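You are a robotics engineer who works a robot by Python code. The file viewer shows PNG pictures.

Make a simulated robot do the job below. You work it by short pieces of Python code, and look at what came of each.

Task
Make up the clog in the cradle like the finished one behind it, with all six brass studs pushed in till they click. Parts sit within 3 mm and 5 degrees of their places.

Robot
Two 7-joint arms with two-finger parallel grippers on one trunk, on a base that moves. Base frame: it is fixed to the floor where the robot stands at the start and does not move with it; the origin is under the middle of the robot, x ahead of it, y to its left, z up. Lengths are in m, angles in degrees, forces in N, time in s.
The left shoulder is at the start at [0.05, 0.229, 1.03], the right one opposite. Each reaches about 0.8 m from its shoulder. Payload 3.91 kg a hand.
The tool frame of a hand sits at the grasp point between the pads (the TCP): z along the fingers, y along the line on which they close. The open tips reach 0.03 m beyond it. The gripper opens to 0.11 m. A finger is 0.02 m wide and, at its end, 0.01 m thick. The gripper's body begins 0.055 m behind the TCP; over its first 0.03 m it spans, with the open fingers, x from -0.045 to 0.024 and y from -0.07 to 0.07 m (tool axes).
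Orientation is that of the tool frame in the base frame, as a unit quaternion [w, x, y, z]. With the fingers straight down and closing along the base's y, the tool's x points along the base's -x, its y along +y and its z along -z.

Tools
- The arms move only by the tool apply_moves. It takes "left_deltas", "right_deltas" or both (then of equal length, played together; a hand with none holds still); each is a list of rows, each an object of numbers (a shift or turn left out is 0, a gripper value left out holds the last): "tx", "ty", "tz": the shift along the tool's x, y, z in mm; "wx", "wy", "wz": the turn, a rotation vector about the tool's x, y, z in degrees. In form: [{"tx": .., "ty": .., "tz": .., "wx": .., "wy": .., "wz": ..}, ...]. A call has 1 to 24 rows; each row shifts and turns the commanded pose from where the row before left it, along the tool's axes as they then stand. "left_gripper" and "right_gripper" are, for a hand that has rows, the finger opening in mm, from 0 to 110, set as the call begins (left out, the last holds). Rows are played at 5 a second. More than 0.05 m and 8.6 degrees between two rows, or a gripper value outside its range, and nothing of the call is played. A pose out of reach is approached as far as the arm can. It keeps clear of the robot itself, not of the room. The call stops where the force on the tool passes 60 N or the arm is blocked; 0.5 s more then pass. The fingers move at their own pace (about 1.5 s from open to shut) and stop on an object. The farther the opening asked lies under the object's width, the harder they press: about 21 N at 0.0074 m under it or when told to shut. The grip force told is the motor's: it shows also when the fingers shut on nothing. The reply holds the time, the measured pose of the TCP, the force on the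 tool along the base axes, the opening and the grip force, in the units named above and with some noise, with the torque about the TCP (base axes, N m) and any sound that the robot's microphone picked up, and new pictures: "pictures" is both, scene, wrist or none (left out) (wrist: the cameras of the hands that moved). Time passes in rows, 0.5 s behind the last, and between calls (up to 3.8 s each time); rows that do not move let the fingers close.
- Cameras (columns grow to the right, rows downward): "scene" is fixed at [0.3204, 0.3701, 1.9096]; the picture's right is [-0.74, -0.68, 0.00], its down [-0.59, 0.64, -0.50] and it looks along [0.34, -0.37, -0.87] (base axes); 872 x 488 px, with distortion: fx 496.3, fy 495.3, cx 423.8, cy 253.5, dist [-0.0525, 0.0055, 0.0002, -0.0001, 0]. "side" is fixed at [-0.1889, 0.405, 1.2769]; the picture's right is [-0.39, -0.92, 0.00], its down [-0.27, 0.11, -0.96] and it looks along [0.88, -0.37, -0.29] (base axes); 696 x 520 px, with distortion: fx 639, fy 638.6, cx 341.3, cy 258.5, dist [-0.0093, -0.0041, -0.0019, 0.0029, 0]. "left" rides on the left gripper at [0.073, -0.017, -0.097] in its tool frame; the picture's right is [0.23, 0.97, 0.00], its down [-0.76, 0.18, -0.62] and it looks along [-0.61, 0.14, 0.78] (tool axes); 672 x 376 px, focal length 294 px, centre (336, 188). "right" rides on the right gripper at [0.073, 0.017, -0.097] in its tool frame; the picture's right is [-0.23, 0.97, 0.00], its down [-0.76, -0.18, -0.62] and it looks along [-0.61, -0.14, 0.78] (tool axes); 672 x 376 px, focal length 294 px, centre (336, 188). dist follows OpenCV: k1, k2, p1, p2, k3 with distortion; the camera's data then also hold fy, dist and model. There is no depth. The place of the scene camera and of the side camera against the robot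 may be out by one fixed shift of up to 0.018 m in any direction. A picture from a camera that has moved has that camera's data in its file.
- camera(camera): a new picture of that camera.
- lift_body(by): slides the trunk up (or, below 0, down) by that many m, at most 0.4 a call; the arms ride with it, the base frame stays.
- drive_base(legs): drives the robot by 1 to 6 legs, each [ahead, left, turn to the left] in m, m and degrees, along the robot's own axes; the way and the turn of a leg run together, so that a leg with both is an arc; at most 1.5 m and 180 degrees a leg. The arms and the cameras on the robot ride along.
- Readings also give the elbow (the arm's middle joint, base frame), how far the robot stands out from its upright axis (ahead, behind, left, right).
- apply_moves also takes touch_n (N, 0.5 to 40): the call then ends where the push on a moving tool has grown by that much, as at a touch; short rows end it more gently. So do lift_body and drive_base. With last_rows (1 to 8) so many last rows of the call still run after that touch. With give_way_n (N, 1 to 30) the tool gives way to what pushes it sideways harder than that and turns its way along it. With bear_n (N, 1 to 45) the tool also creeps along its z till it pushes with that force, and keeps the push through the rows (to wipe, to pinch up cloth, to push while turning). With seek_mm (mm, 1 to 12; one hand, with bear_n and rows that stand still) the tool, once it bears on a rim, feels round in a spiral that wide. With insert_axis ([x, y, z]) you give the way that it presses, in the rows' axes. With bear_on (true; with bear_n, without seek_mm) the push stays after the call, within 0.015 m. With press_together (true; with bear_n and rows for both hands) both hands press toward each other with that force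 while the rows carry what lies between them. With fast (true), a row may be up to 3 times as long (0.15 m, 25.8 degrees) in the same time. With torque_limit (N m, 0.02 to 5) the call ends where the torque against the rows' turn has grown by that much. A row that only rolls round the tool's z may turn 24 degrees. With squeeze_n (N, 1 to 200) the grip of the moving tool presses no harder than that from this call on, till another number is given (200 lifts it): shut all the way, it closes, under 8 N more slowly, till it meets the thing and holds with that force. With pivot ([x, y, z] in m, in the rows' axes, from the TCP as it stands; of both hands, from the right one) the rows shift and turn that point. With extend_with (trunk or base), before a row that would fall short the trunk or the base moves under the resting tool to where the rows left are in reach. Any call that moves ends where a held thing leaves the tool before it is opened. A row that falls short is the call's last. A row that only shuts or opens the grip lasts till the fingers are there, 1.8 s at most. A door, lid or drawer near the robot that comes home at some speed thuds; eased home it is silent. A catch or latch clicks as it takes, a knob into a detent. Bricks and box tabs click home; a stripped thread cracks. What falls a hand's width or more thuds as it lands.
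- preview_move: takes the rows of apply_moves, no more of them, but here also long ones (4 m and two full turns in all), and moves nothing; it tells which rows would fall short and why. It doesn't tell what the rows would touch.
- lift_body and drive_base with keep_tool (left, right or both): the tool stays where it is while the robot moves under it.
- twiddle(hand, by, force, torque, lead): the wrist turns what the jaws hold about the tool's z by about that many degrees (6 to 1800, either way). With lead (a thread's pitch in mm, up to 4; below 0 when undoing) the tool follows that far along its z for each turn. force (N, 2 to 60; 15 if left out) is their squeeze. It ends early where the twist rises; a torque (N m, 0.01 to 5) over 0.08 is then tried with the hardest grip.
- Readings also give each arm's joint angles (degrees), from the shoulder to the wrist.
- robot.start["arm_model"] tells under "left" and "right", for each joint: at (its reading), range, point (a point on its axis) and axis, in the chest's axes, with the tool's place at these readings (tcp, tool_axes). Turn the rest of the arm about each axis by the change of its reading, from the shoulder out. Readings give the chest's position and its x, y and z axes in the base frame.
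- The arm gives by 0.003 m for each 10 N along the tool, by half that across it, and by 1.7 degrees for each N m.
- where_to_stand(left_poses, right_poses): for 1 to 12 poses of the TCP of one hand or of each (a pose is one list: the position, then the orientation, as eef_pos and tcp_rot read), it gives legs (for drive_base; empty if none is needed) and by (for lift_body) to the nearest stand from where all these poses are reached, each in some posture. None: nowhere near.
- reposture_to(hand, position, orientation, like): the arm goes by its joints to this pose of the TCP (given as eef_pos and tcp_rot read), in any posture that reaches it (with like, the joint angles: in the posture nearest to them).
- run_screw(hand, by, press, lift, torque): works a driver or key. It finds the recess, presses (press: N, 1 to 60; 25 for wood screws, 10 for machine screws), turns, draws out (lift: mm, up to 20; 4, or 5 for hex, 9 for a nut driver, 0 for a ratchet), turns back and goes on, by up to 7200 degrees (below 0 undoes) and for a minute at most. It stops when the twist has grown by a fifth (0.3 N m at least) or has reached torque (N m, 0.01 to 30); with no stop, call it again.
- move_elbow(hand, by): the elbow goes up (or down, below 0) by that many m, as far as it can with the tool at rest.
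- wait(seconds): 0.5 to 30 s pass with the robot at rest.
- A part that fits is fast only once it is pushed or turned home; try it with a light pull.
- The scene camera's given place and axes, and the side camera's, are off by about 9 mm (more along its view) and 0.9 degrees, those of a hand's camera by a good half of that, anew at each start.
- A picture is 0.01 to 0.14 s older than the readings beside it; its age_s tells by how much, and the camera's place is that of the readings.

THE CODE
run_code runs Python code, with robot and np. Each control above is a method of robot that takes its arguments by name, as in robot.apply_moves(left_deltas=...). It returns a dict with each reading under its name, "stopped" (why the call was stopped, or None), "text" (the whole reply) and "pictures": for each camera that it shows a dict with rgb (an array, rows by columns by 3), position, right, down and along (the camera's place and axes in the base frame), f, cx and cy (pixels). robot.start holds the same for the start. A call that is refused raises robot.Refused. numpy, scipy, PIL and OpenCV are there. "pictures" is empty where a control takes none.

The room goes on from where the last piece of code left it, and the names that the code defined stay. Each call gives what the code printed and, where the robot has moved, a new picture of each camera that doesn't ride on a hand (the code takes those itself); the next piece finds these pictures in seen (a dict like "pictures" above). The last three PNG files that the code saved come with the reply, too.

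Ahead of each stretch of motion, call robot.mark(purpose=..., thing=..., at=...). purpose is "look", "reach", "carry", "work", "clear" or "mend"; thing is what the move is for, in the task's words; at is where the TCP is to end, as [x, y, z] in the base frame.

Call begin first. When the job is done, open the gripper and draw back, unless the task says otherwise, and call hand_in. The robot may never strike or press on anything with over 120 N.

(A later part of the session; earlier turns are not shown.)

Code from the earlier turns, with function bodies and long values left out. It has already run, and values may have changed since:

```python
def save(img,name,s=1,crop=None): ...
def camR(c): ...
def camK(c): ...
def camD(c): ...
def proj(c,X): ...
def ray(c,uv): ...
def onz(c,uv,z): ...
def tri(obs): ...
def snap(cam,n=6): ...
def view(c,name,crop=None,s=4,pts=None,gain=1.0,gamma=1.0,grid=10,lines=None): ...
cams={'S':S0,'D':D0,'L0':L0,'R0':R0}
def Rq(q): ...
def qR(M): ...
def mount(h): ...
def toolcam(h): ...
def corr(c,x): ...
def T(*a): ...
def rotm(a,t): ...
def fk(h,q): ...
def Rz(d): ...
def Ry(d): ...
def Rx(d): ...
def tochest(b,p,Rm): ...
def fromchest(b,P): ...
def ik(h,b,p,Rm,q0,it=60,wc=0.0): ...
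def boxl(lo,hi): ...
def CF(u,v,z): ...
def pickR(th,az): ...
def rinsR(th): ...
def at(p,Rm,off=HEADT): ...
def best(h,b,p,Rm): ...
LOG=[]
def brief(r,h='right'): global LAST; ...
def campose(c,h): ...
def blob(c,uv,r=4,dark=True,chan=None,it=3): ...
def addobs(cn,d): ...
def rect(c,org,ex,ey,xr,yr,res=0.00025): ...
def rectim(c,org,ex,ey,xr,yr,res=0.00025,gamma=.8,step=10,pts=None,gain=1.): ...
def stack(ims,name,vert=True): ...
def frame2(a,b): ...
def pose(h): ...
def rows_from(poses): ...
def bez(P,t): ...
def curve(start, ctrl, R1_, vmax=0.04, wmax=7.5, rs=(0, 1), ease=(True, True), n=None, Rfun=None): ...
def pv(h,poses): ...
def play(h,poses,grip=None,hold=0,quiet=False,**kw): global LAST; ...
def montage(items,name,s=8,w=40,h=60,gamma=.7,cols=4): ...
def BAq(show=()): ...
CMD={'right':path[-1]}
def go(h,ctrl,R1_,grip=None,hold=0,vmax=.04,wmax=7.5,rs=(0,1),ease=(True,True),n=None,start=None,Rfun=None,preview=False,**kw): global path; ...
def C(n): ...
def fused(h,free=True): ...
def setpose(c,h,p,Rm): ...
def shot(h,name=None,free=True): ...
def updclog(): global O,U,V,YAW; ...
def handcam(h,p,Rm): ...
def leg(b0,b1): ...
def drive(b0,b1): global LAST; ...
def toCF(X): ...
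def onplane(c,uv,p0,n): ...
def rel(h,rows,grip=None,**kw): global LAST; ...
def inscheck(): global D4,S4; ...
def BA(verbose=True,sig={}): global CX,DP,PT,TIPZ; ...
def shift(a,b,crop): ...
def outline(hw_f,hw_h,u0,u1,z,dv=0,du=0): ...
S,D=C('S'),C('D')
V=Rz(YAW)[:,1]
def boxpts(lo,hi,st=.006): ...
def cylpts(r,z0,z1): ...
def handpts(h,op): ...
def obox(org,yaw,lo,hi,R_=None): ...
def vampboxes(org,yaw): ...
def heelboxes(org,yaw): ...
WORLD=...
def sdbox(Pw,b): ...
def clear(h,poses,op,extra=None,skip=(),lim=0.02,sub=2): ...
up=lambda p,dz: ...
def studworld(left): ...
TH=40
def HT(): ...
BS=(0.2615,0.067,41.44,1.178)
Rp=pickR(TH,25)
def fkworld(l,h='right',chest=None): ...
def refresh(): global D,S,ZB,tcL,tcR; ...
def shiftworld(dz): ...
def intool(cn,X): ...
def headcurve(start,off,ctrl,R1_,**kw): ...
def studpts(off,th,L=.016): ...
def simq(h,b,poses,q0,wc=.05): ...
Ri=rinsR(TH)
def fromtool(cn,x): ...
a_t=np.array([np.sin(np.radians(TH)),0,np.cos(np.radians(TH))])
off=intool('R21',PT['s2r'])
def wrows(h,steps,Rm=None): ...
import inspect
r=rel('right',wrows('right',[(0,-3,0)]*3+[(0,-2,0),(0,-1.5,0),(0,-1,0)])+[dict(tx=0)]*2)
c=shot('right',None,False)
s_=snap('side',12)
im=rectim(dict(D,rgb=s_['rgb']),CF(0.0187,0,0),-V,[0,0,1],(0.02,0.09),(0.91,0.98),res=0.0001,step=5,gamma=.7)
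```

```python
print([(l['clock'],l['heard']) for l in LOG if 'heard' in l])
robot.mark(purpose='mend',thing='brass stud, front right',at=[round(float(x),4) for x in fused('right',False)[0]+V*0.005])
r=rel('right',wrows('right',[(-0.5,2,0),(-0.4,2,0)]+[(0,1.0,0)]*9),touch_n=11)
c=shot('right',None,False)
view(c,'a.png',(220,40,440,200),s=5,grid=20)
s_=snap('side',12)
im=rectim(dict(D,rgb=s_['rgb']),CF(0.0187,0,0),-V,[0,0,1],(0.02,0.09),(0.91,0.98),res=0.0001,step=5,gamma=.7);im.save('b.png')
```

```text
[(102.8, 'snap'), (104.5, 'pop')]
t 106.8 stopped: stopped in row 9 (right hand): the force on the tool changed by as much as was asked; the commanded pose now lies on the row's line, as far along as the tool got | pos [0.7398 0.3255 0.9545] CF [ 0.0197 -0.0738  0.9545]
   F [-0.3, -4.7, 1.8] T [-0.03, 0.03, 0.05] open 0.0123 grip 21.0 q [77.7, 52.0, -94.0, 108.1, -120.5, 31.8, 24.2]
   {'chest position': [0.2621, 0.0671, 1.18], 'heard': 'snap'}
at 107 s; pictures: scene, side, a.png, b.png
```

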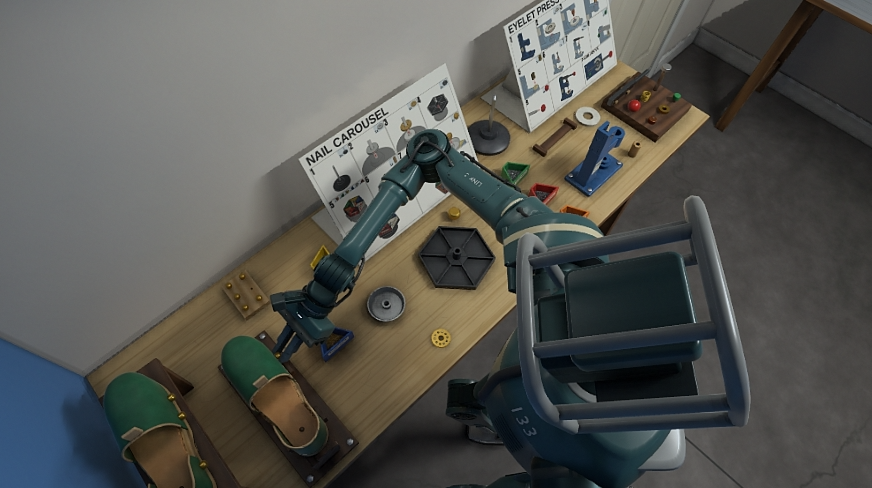

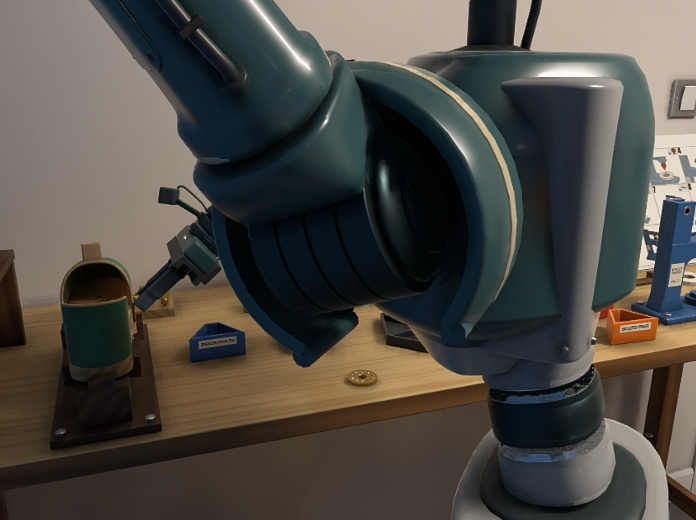

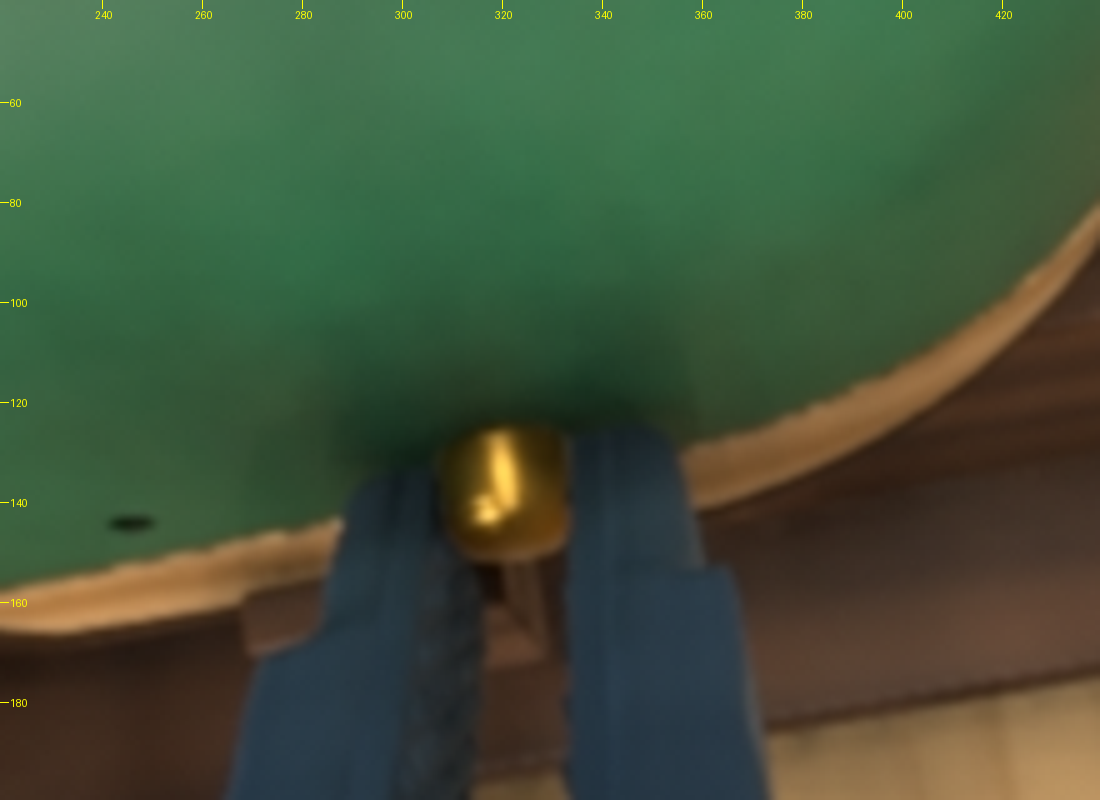

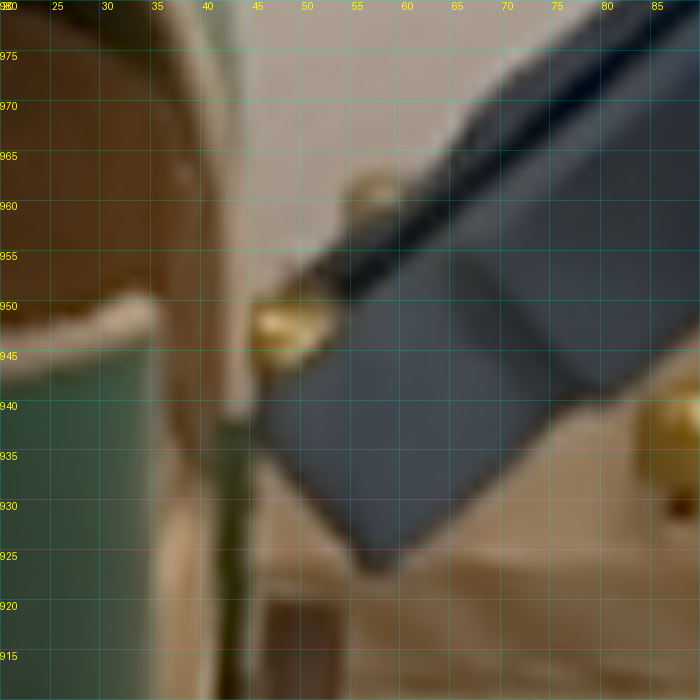

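```python
print({h:[j['range'] for j in robot.start['arm_model'][h]['joints']] if 'joints' in robot.start['arm_model'][h] else robot.start['arm_model'][h] for h in ('right',)})
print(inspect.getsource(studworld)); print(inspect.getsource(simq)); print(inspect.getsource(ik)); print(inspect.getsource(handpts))
print(WORLD.keys())
for k in WORLD: print(k,WORLD[k])
print({k:np.round(v,4) for k,v in PT.items() if k.startswith('s')})
print(TH,Rp,Ri,off,a_t)
```

```text
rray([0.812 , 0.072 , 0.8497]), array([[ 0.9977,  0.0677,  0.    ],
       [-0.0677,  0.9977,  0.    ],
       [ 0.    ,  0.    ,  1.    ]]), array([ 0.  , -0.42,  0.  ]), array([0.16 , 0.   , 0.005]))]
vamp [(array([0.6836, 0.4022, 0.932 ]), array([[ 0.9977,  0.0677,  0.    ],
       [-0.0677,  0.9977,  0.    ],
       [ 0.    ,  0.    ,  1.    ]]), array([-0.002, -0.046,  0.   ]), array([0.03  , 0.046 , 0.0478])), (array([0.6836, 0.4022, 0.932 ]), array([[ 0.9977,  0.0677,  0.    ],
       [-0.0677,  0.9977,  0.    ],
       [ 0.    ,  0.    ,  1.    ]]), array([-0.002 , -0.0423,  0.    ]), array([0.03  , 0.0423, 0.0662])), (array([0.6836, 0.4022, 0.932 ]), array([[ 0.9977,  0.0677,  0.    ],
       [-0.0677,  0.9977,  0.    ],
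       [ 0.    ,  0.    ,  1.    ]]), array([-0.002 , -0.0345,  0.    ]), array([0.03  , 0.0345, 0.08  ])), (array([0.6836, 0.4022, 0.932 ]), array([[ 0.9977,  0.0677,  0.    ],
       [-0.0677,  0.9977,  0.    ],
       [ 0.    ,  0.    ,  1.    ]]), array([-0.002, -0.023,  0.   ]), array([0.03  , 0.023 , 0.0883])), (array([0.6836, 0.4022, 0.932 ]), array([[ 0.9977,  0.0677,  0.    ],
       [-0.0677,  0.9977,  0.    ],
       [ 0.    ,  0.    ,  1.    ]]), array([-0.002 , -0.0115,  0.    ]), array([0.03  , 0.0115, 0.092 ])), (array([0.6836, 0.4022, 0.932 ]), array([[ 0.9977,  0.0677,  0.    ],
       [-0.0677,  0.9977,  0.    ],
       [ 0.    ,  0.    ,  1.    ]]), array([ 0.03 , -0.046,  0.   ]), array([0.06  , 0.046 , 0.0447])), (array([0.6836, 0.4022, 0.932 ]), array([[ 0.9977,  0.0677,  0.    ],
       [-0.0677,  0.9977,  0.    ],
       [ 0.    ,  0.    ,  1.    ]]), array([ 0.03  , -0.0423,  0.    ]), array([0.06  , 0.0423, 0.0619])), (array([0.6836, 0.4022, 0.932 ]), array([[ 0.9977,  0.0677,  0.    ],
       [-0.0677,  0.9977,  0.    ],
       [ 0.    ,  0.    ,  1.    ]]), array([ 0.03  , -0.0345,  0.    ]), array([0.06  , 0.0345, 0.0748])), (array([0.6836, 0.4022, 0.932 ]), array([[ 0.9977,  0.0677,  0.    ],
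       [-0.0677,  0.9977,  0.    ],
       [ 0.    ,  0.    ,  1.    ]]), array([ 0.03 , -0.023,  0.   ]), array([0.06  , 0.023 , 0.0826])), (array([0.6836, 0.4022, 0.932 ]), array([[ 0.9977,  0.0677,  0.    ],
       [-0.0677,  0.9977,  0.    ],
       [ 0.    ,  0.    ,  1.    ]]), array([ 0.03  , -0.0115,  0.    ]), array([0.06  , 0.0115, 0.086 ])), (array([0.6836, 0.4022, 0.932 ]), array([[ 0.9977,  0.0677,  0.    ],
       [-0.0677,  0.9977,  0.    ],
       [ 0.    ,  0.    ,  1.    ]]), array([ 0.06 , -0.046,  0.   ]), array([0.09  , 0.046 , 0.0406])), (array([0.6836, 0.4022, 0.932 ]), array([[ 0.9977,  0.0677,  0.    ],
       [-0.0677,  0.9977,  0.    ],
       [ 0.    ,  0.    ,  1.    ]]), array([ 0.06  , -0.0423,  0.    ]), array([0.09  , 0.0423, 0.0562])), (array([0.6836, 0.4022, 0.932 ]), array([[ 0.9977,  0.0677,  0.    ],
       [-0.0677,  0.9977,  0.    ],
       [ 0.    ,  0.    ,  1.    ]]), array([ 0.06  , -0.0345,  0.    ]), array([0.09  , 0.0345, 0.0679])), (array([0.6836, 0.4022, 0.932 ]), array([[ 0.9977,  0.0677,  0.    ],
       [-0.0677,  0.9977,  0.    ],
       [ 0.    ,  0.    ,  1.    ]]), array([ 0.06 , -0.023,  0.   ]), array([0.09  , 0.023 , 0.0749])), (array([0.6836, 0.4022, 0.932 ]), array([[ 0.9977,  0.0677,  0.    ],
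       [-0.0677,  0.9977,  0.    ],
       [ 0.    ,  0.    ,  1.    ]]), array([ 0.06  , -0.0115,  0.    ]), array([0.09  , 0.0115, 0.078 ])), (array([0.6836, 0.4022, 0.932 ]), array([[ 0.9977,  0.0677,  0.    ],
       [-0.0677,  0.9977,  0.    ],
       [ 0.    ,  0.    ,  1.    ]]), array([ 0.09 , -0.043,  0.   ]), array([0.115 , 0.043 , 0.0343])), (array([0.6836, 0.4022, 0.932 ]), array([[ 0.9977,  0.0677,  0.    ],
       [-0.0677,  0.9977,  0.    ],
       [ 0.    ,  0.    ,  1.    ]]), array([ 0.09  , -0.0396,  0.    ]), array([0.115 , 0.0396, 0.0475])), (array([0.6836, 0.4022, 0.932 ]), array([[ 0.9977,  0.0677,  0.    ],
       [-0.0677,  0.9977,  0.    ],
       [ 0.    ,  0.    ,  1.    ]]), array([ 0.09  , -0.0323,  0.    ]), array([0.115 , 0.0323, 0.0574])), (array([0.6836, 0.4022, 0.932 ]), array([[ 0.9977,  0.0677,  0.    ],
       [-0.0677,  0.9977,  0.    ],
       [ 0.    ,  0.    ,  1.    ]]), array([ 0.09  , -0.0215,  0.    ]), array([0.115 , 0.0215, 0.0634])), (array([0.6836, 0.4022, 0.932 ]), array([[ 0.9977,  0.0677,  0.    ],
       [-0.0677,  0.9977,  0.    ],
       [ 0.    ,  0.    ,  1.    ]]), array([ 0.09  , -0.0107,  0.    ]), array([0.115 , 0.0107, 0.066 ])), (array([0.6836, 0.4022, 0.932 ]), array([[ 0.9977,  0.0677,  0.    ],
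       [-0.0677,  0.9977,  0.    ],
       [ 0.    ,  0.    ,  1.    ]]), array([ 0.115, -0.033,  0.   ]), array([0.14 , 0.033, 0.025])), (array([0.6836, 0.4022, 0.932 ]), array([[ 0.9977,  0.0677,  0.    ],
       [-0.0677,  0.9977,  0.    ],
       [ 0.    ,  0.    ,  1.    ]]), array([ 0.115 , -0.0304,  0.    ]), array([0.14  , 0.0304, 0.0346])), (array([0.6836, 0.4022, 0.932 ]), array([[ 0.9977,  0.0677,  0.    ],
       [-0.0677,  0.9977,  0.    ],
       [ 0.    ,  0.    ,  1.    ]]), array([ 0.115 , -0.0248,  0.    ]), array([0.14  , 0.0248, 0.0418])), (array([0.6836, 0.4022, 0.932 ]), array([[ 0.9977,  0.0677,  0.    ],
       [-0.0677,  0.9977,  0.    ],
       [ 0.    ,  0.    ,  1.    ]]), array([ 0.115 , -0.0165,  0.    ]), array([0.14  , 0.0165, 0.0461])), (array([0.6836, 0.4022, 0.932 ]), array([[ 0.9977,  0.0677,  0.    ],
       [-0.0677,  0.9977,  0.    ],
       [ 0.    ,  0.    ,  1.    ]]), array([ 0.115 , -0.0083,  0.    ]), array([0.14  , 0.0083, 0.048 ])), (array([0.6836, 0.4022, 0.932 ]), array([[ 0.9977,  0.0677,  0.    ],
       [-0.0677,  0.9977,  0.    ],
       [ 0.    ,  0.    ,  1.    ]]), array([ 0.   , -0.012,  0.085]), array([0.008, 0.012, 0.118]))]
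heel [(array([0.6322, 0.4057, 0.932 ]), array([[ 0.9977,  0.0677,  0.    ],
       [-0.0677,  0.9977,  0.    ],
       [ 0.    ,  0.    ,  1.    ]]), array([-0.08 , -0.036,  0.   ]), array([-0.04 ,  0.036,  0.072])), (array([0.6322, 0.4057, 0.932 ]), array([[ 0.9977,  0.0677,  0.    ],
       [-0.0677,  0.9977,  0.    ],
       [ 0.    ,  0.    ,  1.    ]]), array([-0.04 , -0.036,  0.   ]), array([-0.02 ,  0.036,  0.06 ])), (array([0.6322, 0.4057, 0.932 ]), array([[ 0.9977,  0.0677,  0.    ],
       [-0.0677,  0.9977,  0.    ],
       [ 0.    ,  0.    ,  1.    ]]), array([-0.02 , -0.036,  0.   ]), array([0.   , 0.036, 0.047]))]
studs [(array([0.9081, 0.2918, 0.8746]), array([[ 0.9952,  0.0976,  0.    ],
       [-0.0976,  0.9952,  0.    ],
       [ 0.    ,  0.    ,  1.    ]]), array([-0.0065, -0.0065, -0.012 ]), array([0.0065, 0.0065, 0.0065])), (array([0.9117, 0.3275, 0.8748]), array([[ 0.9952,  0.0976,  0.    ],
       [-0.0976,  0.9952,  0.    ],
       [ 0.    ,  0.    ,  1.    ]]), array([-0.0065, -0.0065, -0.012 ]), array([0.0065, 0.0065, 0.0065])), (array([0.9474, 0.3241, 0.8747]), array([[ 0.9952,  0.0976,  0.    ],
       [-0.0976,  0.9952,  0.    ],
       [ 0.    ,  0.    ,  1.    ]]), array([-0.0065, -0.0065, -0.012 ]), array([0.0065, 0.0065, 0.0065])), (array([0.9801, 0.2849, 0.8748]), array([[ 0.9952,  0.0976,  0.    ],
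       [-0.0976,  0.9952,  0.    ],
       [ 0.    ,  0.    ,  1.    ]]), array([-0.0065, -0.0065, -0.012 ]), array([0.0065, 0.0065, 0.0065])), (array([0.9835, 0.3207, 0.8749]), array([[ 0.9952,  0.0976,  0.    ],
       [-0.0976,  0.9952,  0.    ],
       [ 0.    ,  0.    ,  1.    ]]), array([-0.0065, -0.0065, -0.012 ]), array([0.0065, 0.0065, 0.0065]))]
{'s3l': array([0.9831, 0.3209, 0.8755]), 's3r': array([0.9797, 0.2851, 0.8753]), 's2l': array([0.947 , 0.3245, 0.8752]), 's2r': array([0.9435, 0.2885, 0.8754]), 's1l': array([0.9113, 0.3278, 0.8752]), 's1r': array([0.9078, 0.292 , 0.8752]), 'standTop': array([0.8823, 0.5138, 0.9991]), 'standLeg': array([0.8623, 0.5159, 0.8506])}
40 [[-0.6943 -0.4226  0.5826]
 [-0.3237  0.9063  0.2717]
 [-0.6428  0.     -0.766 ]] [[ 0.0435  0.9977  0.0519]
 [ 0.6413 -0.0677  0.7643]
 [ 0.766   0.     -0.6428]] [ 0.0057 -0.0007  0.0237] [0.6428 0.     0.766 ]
at 107 s; pictures: none, as the robot has not moved
```

```python
am=robot.start['arm_model']['right']
print(type(am), list(am.keys()) if hasattr(am,'keys') else '')
try:
    for h in('right','left'):print([j['range'] for j in robot.start['arm_model'][h]['joints']])
except Exception as e: print(e, str(am)[:900])
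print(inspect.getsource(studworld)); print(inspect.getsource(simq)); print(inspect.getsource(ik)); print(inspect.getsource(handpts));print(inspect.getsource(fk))
for k in WORLD:
    if k not in('vamp','heel','studs'):
        for b in WORLD[k]: print(k,np.round(b[0],4),'yaw',round(np.degrees(np.arctan2(b[1][1,0],b[1][0,0])),1),b[2],b[3])
print(BS)
```

```text
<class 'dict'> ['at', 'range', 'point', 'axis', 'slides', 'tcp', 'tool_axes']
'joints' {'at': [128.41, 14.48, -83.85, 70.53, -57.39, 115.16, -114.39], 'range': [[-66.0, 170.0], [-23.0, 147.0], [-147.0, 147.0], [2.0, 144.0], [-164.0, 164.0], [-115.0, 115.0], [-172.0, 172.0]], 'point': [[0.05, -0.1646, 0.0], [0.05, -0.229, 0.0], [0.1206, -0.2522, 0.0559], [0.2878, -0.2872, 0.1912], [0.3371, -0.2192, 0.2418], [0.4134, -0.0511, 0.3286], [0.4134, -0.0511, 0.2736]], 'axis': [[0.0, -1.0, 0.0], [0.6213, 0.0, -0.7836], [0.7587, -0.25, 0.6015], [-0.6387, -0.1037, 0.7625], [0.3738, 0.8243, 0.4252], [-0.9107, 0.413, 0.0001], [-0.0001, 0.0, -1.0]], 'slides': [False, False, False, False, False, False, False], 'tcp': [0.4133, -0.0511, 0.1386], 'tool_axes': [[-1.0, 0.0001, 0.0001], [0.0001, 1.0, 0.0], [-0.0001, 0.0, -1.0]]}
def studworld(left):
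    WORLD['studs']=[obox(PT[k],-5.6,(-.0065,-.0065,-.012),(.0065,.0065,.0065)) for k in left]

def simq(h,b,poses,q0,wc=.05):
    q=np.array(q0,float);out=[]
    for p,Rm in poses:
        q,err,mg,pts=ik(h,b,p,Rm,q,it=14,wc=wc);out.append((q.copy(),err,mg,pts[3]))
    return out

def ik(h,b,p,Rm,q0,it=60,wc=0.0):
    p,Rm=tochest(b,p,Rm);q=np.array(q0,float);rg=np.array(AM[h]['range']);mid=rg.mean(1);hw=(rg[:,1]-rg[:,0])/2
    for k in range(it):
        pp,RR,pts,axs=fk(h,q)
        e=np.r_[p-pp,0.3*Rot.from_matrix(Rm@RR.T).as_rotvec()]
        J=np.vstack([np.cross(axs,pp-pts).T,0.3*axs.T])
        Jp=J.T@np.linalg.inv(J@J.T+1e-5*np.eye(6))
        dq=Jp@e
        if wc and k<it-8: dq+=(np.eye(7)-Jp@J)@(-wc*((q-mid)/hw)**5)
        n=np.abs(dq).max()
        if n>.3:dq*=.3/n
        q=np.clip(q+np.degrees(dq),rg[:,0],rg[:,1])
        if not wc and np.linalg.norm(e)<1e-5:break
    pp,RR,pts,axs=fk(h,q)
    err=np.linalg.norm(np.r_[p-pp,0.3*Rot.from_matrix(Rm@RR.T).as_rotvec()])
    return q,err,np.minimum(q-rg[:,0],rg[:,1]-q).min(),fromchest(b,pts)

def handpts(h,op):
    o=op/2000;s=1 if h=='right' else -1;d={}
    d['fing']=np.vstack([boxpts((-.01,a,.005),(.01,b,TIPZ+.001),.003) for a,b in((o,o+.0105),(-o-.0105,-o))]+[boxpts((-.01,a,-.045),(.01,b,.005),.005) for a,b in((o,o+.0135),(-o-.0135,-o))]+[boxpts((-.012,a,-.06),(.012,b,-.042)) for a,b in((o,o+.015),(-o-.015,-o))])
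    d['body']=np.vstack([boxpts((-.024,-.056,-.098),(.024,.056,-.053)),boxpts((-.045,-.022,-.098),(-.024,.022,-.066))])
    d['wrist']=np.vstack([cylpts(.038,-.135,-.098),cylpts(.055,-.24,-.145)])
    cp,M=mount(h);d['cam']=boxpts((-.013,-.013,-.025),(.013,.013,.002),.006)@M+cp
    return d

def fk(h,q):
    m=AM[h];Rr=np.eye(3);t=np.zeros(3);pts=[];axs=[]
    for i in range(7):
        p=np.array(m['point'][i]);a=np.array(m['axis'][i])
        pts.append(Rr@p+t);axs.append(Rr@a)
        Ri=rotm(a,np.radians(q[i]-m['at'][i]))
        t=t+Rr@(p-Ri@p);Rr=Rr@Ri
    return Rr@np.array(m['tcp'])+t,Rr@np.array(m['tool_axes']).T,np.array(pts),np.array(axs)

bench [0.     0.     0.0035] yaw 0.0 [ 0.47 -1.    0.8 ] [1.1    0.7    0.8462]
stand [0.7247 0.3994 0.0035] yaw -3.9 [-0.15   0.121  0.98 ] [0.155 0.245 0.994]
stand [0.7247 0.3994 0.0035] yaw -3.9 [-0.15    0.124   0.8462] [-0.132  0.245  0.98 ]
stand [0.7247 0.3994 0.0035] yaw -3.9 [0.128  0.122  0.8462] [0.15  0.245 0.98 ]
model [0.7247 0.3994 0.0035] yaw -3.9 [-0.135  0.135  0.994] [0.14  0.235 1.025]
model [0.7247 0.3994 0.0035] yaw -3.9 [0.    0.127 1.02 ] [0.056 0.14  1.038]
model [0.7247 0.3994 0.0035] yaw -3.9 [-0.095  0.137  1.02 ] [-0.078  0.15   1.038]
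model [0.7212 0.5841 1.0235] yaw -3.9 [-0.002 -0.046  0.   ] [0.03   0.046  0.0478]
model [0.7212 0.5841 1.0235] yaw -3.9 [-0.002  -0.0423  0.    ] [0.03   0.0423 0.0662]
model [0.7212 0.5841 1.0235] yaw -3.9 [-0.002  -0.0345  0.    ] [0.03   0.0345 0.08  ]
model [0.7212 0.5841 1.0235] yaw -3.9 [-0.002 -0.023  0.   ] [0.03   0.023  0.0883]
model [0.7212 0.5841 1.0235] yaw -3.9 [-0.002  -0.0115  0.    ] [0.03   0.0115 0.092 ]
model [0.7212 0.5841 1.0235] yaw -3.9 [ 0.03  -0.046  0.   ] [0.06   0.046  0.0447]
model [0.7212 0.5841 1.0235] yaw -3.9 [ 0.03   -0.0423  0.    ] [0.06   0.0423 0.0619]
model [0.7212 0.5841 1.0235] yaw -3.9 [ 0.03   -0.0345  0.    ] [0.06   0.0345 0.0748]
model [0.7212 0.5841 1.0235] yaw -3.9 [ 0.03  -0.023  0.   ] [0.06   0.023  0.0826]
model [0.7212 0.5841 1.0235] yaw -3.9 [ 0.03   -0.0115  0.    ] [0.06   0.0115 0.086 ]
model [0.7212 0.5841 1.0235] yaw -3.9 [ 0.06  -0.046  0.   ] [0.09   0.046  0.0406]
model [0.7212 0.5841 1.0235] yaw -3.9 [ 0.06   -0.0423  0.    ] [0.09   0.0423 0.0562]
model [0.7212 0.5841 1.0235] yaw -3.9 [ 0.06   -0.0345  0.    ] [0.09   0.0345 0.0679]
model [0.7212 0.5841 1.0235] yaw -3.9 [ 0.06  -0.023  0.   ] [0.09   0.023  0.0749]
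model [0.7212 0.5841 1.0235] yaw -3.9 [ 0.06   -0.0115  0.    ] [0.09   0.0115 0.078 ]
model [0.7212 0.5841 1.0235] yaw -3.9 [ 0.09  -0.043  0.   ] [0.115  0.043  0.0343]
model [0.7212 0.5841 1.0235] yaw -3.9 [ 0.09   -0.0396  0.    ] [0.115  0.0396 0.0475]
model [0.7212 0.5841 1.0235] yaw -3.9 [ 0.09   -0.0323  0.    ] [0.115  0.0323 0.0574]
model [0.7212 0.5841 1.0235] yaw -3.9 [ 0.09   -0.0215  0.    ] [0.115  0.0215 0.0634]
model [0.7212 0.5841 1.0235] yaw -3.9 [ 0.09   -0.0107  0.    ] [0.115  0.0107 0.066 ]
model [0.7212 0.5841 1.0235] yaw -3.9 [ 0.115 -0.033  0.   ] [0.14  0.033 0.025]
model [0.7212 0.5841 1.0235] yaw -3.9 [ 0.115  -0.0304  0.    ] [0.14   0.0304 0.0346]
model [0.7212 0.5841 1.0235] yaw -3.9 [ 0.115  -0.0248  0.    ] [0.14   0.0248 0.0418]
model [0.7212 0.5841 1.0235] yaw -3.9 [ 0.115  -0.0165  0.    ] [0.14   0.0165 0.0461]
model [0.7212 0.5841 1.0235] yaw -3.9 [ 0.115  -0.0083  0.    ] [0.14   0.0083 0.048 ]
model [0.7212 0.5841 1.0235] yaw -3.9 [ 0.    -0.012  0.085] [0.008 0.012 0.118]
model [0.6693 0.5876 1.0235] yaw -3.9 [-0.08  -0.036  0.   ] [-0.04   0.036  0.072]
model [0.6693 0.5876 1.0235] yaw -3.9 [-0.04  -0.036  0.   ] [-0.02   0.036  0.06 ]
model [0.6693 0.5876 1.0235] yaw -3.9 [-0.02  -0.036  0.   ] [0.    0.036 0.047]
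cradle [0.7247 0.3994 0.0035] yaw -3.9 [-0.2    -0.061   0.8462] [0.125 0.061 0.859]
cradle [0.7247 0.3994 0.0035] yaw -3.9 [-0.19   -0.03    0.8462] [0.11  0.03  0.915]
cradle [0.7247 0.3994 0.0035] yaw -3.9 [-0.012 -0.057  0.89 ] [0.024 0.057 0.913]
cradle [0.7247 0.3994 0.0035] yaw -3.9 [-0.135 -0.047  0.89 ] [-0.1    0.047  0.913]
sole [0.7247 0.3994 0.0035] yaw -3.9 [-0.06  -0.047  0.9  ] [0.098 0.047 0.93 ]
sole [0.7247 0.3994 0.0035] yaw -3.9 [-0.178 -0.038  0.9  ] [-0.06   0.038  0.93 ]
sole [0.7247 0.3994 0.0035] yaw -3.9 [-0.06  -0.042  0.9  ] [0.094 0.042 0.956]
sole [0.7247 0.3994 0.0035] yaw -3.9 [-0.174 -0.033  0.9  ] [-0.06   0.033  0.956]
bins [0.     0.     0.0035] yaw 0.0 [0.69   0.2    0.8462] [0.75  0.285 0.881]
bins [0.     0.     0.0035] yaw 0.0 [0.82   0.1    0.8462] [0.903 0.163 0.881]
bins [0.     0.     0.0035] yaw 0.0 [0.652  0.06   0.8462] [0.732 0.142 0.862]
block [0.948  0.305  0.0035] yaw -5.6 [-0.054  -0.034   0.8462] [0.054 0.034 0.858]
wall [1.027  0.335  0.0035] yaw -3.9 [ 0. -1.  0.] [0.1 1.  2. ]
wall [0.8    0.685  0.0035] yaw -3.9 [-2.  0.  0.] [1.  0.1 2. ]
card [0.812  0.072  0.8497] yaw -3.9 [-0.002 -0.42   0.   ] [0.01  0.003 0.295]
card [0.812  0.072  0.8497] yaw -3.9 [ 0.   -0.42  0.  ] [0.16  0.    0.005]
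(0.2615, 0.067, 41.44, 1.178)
at 107 s; pictures: none, as the robot has not moved
```

```python
studworld(['s1r','s1l','s2l','s3r','s3l'])
def HT2(): return HT()+a_t*0.0025
CMD['right']=(fused('right',False)[0]+V*0.001,Ri)
k='s3r'
Rp=pickR(40,25)
tgt=at(up(PT[k],.03),Rp,HT2())
p0=CMD['right'][0]
path=curve(CMD['right'],[p0-V*0.05+[0,0,.02],tgt+np.array([-.06,-.02,.06]),tgt],Rp,vmax=.04,wmax=8.2,rs=(0.08,1),ease=(True,True))
print(len(path)-1)
clear('right',path,26,skip=())
pv('right',path)
q=LAST['right_joint angles'];o=simq('right',BS,path,q);print(np.round(o[-1][0]),[round(x[1],4) for x in o][-3:],min(x[2] for x in o))
clear('right',[path[-1],(at(PT[k],Rp,HT2()),Rp)],26,sub=6)
k='s3l';studworld(['s1r','s1l','s2l','s3l']);clear('right',[(at(up(PT[k],.03),Rp,HT2()),Rp),(at(PT[k],Rp,HT2()),Rp)],26,sub=6)
studworld(['s1r','s1l','s2l','s3r','s3l'])
```

```text
20
clearance mm (row): {'fing-cradle': (np.float64(11.7), 0.0), 'fing-sole': (np.float64(1.1), 0.0), 'fing-vamp': (np.float64(-2.9), 0.0), 'fing-wall': (np.float64(19.3), 20.0), 'fing-studs': (np.float64(19.8), 20.0)}
20 rows; every row is in reach
[  87.   39. -105.   72. -125.   51. -113.] [np.float64(0.0), np.float64(0.0), np.float64(0.0)] 34.29551133081131
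clearance mm (row): {'fing-wall': (np.float64(19.3), 0.0), 'fing-studs': (np.float64(2.5), 1.0), 'fing-block': (np.float64(9.6), 1.0)}
clearance mm (row): {'fing-wall': (np.float64(18.3), 0.0), 'fing-studs': (np.float64(4.1), 1.0), 'fing-block': (np.float64(9.7), 1.0)}
at 107 s; pictures: scene, side
```

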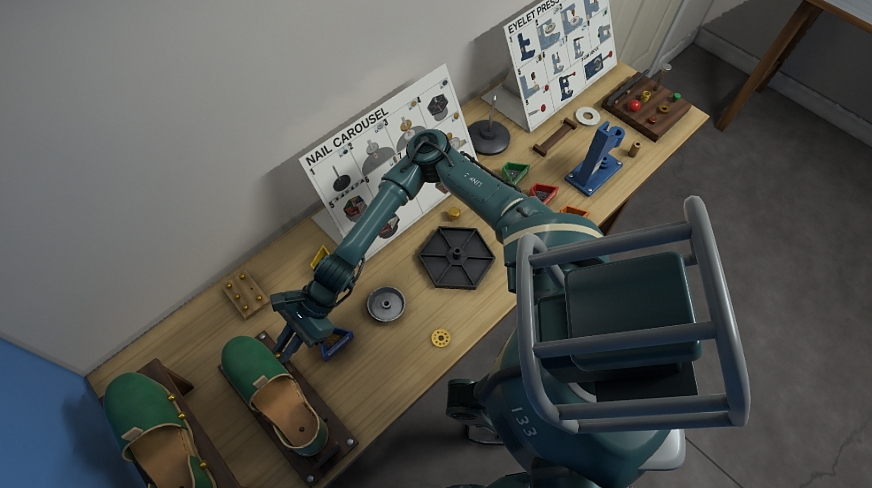

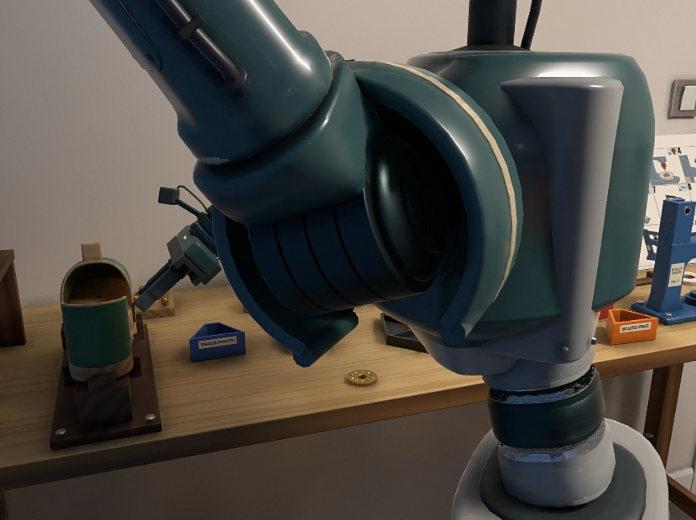

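```python
robot.mark(purpose='clear',thing='brass stud, front right',at=[round(float(x),4) for x in CMD['right'][0]])
r=rel('right',[dict(tx=0)],grip=24)
c0=shot('right',None,False)
if 'heard' not in r:
    CMD['right']=(fused('right',False)[0],Ri)
    k='s3r';tgt=at(up(PT[k],.03),Rp,HT2());p0=CMD['right'][0]
    robot.mark(purpose='reach',thing='second brass stud',at=[round(float(x),4) for x in at(PT[k],Rp,HT2())])
    r=go('right',[p0-V*0.05+[0,0,.02],tgt+np.array([-.06,-.02,.06]),tgt],Rp,vmax=.04,wmax=8.2,rs=(0.08,1))
    c=shot('right','h_s3r')
    pts=[proj(C('h_s3r'),PT[j]) for j in('s3r','s3l','s2l','s1r','s1l')];print(np.round(pts,1))
    view(c,'a.png',(220,20,460,200),s=4.5,grid=20,pts=pts)
view(c0,'b.png',(220,40,440,200),s=4,grid=20)
s_=snap('side',12)
im=rectim(dict(D,rgb=s_['rgb']),CF(0.0187,0,0),-V,[0,0,1],(0.02,0.09),(0.91,0.98),res=0.0001,step=5,gamma=.7);im.save('c.png')
```

```text
t 107.8 stopped: None | pos [0.7401 0.3252 0.9547] CF [ 0.02   -0.0741  0.9547]
   F [0.6, -1.1, -0.2] T [-0.01, -0.01, -0.02] open 0.0239 grip 0.1 q [77.8, 52.1, -94.0, 108.2, -120.5, 31.9, 24.2]
   {'chest position': [0.2623, 0.0675, 1.18]}
t 112.3 stopped: None | pos [0.9704 0.2843 0.9289] err mm [ 0.8  3.9 -0.7] rot err [-0.31 -0.23  0.13]
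   F [-0.2, -0.5, -0.4] T [0.02, -0.02, -0.03] open 0.0245 grip 0.1 q [93.0, 36.8, -116.6, 71.1, -120.5, 46.5, -108.5] elbow [0.7579, -0.0263, 1.1856]
   {"right joints allow a turn about the tool's z of": [320.0, -70.0], 'chest position': [0.2623, 0.0675, 1.1817]}
[[[310.2  83.6]]

 [[370.8  88.9]]

 [[407.4  45.6]]

 [[376.1 -50. ]]

 [[466.3 -23.8]]]
Traceback (most recent call last):
  File "code81", line 11, in <module>
    view(c,'a.png',(220,20,460,200),s=4.5,grid=20,pts=pts)
    ~~~~^^^^^^^^^^^^^^^^^^^^^^^^^^^^^^^^^^^^^^^^^^^^^^^^^^
  File "code3", line 46, in view
    x,y=f(*p[:2]); d.line([(x-4,y),(x+4,y)],fill=(255,0,0)); d.line([(x,y-4),(x,y+4)],fill=(255,0,0))
        ~^^^^^^^^
TypeError: view.<locals>.<lambda>() missing 1 required positional argument: 'v'
at 112 s; pictures: scene, side
```

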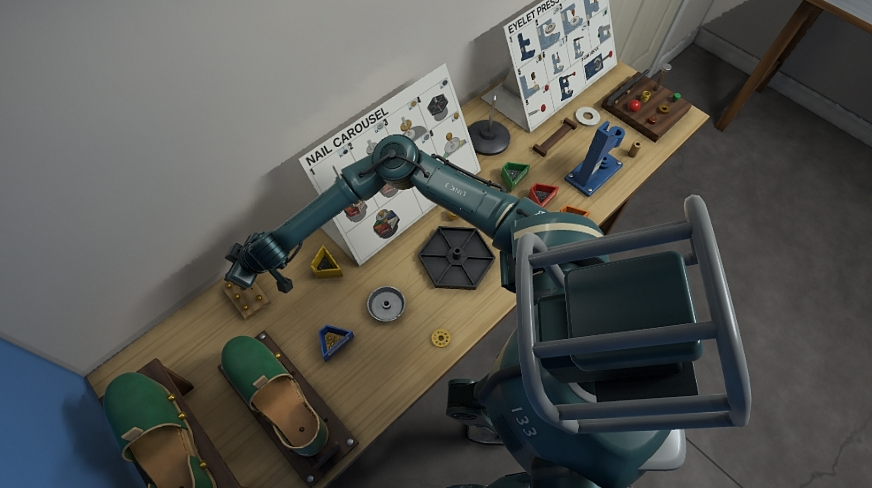

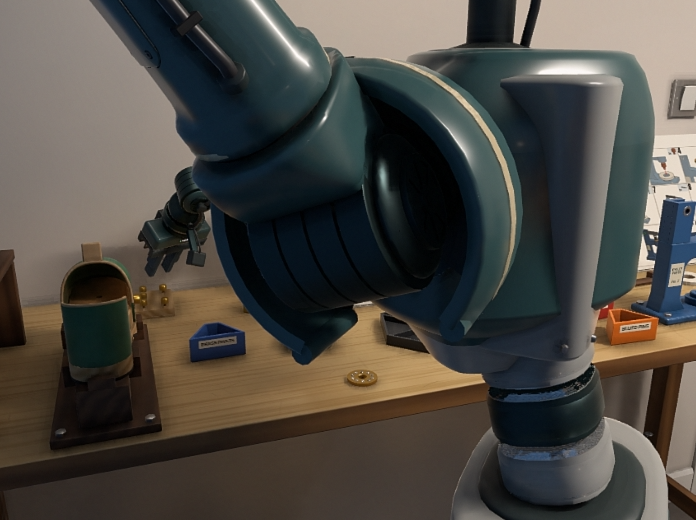

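```python
pts=[proj(C('h_s3r'),PT[j])[0] for j in('s3r','s3l','s2l')]
view(cams['h_s3r'],'a.png',(220,20,460,200),s=4.5,grid=20,pts=pts)
view(c0,'b.png',(220,40,440,200),s=4,grid=20)
s_=snap('side',12)
im=rectim(dict(D,rgb=s_['rgb']),CF(0.0187,0,0),-V,[0,0,1],(0.02,0.09),(0.91,0.98),res=0.0001,step=5,gamma=.7);im.save('c.png')
print(list(cams.keys()))
```

```text
['S', 'D', 'L0', 'R0', 'R1', 'L1', 'R2', 'R3', 'R5', 'R6', 'R7', 'R8', 'R9', 'R13', 'R14', 'R19', 'R20', 'R16', 'R21', 'R23', 'h_s3r']
at 112 s; pictures: a.png, b.png, c.png
```

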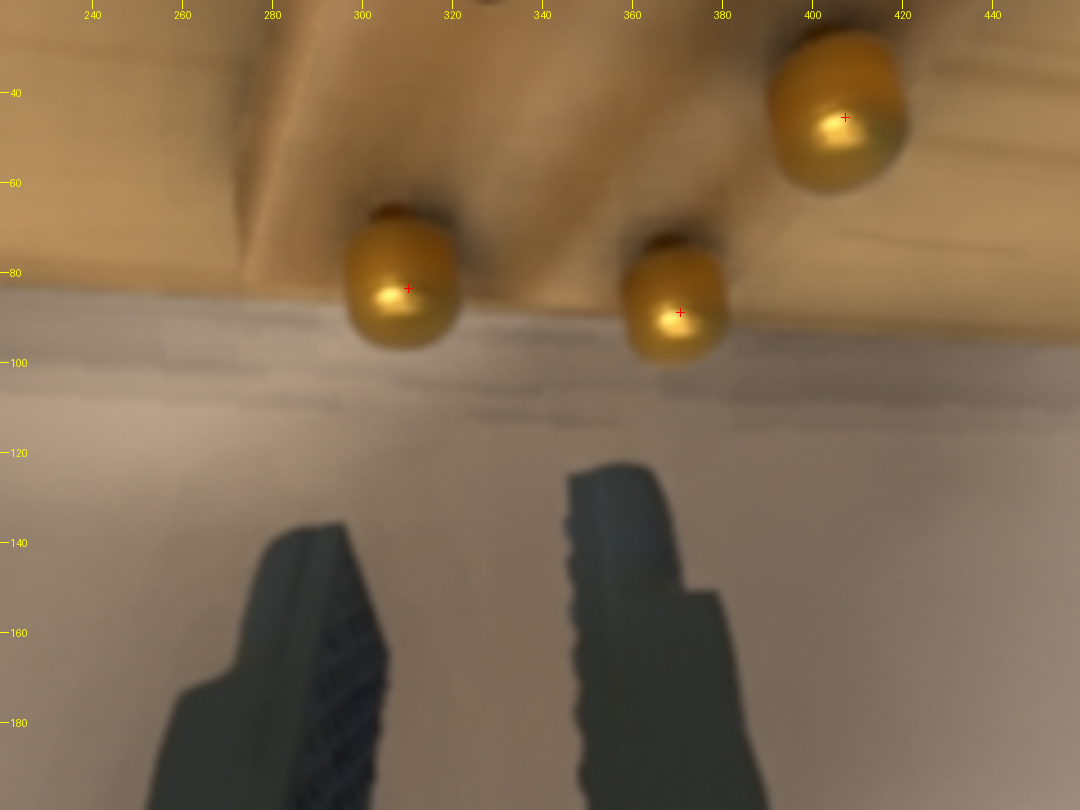

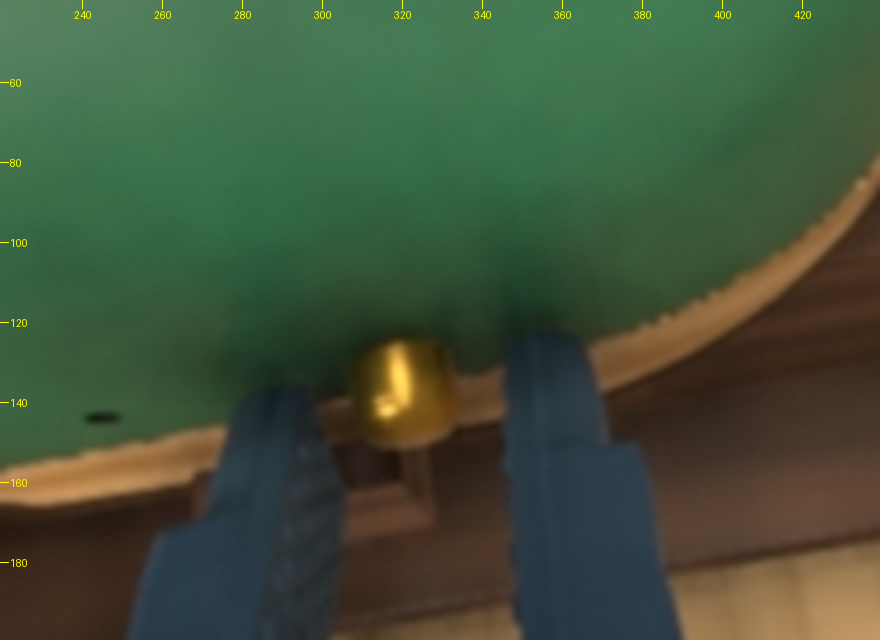

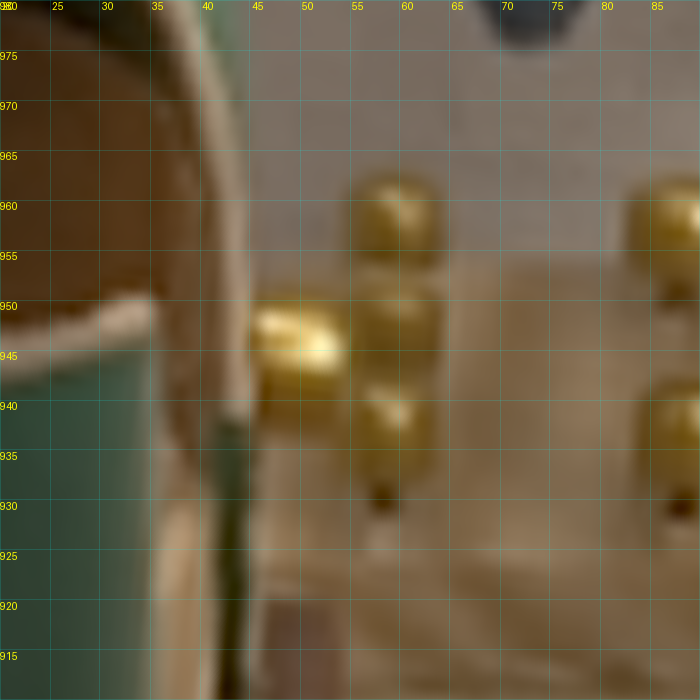

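```python
addobs('h_s3r',{'s3r':(308.6,82.3),'s3l':(369.3,87.6),'s2l':(405.5,44.5)})
BAq(('h_s3r','s3r','s3l','s2l'));refresh()
x=intool('h_s3r',PT['s3r']);print('in tool',x,'HT2',HT2(),'delta',x-HT2())
print(proj(C('h_s3r'),fromtool('h_s3r',HT2())),proj(C('h_s3r'),fromtool('h_s3r',HT())),proj(C('h_s3r'),PT['s3r']))
Rn=fused('right')[1];print('world delta',Rn@(x-HT2()))
# check by ray/plane
X=onz(C('h_s3r'),(308.6,82.3),PT['s3r'][2]);print(X,Rn@(intool('h_s3r',X)-HT2()))
```

```text
scene [-8.2   0.44  9.87] [ 0.93 -0.03  0.48] sd [2.7  3.88 1.23] [0.18 0.13 0.07]
side [-11.74   4.94   8.87] [ 0.21  0.06 -0.04] sd [1.46 2.17 0.97] [0.1  0.08 0.08]
left [-0.72  3.51  5.63] [0.36 0.49 0.29] sd [0.33 0.66 0.76] [0.09 0.09 0.09]
right [  4.97   1.52 -10.6 ] [ 0.42 -0.43  0.29] sd [0.22 0.65 0.65] [0.08 0.06 0.05]
tipz 0.02795 0.00087 cost 52.2 [[0.0, -0.0], [0.5, 0.0], [-0.3, 0.0], [-0.2, -0.3]] [[-0.1, 0.1], [0.1, -0.4], [-0.1, 1.3], [0.1, -1.1], [0.0, 0.1], [0.3, 0.3], [-1.1, 0.0], [-0.2, 0.2], [0.3, -0.3], [0.5, 0.0], [-0.7, 0.1]] [[1.1, -0.0], [0.3, -0.3], [-0.1, -0.8], [-0.5, -0.9]]
s3l [0.9832 0.3208 0.8751] [0.9 0.5 0.9] {'S': [-0.1, 0.1], 'D': [-0.1, 0.2], 'R1': [-0.1, -0.1], 'L1': [-0.2, -0.0], 'h_s3r': [0.0, 0.1]}
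s3r [0.9798 0.285  0.875 ] [0.9 0.4 0.8] {'S': [0.1, -0.0], 'D': [-0.0, 0.1], 'R1': [0.1, -0.1], 'L1': [0.2, 0.1], 'R20': [-0.1, -0.1], 'h_s3r': [0.0, 0.1]}
s2l [0.9472 0.3244 0.8749] [0.7 0.4 0.8] {'S': [-0.3, -0.0], 'D': [-0.1, 0.1], 'R1': [0.0, -0.1], 'L1': [0.1, -0.0], 'R13': [0.0, -0.3], 'R20': [0.1, 0.0], 'R21': [-0.5, 0.3], 'R23': [-1.0, 0.2], 'h_s3r': [0.1, -0.1]}
in tool [ 0.0276 -0.0023  0.0484] HT2 [0.0071 0.     0.0259] delta [ 0.0205 -0.0023  0.0225]
[[321.0869 136.5786]] [[321.744  141.2145]] [[308.6186  82.3767]]
world delta [ 0.     -0.0028 -0.0304]
[0.9797 0.285  0.875 ] [-0.     -0.0028 -0.0304]
at 112 s; pictures: none, as the robot has not moved
```

```python
d=Rn@(x-HT2())
p0=CMD['right'][0]
r=go('right',[p0+np.array([d[0],d[1],-0.008]),p0+d],Rp,n=5,ease=(True,True))
c=shot('right','g_s3r')
view(c,'a.png',(260,90,400,190),s=7,grid=10,pts=[(321.1,136.6)])
```

```text
t 113.5 stopped: None | pos [0.9699 0.2808 0.899 ] err mm [ 0.3  3.1 -0.2] rot err [-0.31 -0.14 -0.09]
   F [-0.2, -0.1, -0.3] T [-0.02, 0.03, 0.01] open 0.0245 grip 0.1 q [89.6, 36.0, -117.1, 69.2, -123.3, 44.1, -106.0] elbow [0.7587, -0.0218, 1.1695]
   {"right joints allow a turn about the tool's z of": [310.0, -80.0], 'chest position': [0.2624, 0.0675, 1.1817]}
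at 114 s; pictures: scene, side, a.png
```

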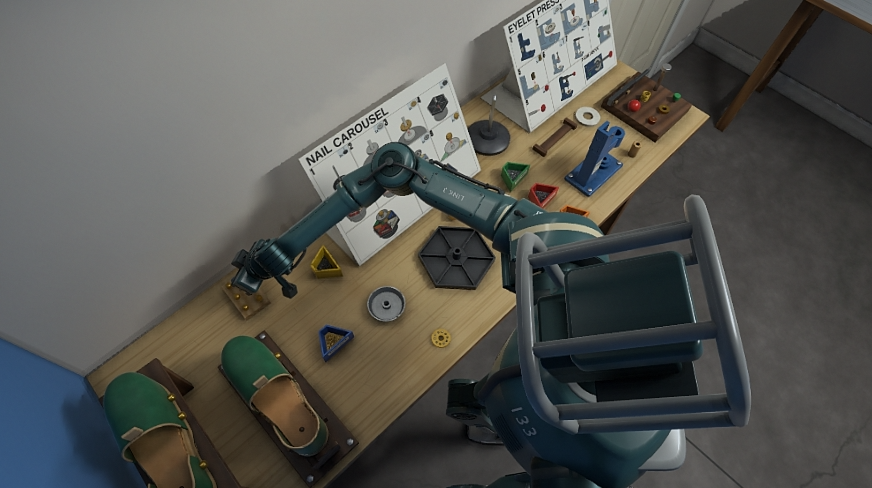

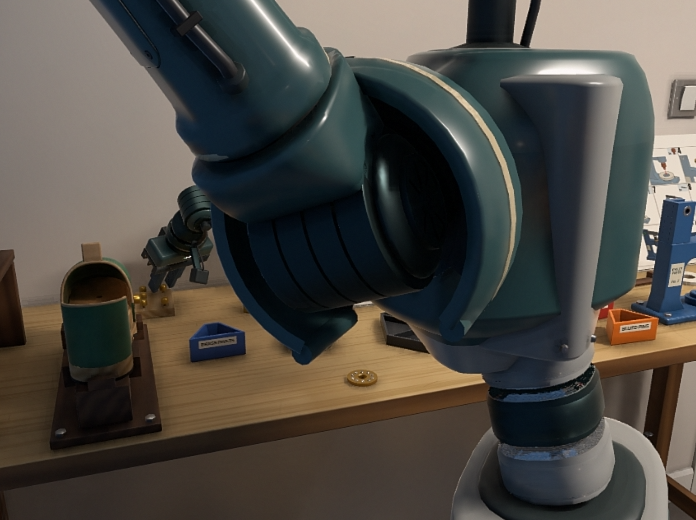

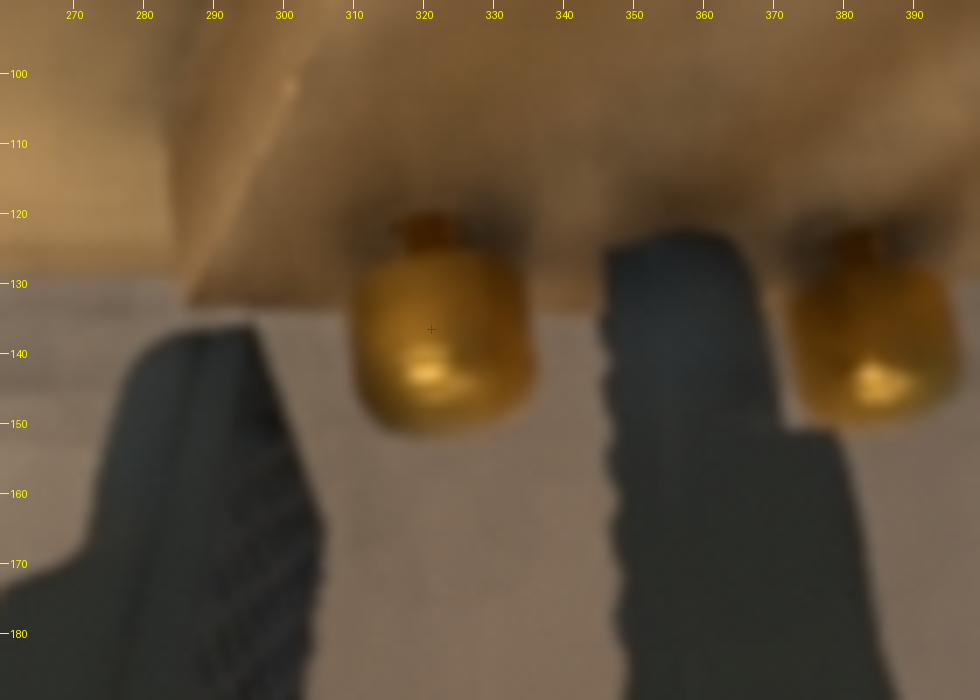

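```python
p0=CMD['right'][0]
r=go('right',[p0+Rp@np.array([0,0.0008,0])+[0,0,0.0015]],Rp,n=1)
c=shot('right','g_s3r')
view(c,'a.png',(260,90,400,190),s=6,grid=10,pts=[(321.1,136.6)])
r=rel('right',[dict(tx=0)],grip=0)
c=shot('right','g_s3r2')
view(c,'b.png',(260,90,400,190),s=6,grid=10,pts=[(321.1,136.6)])
```

```text
t 114.1 stopped: None | pos [0.9687 0.2803 0.9018] err mm [-0.6  2.   1.1] rot err [-0.21 -0.17 -0.07]
   F [-0.4, 0.3, -0.5] T [0.01, -0.03, 0.0] open 0.0245 grip 0.2 q [89.8, 36.0, -117.0, 69.5, -123.4, 44.3, -105.8] elbow [0.7566, -0.0226, 1.1734]
   {"right joints allow a turn about the tool's z of": [310.0, -80.0], 'chest position': [0.2624, 0.0676, 1.1817]}
t 114.9 stopped: None | pos [0.968  0.2806 0.9011] CF [ 0.2504 -0.1031  0.9011]
   F [0.6, 0.2, -0.6] T [0.0, 0.01, 0.02] open 0.0125 grip 21.0 q [89.8, 36.0, -117.0, 69.5, -123.4, 44.3, -105.8]
   {'chest position': [0.2624, 0.0675, 1.1817]}
at 115 s; pictures: scene, side, a.png, b.png
```

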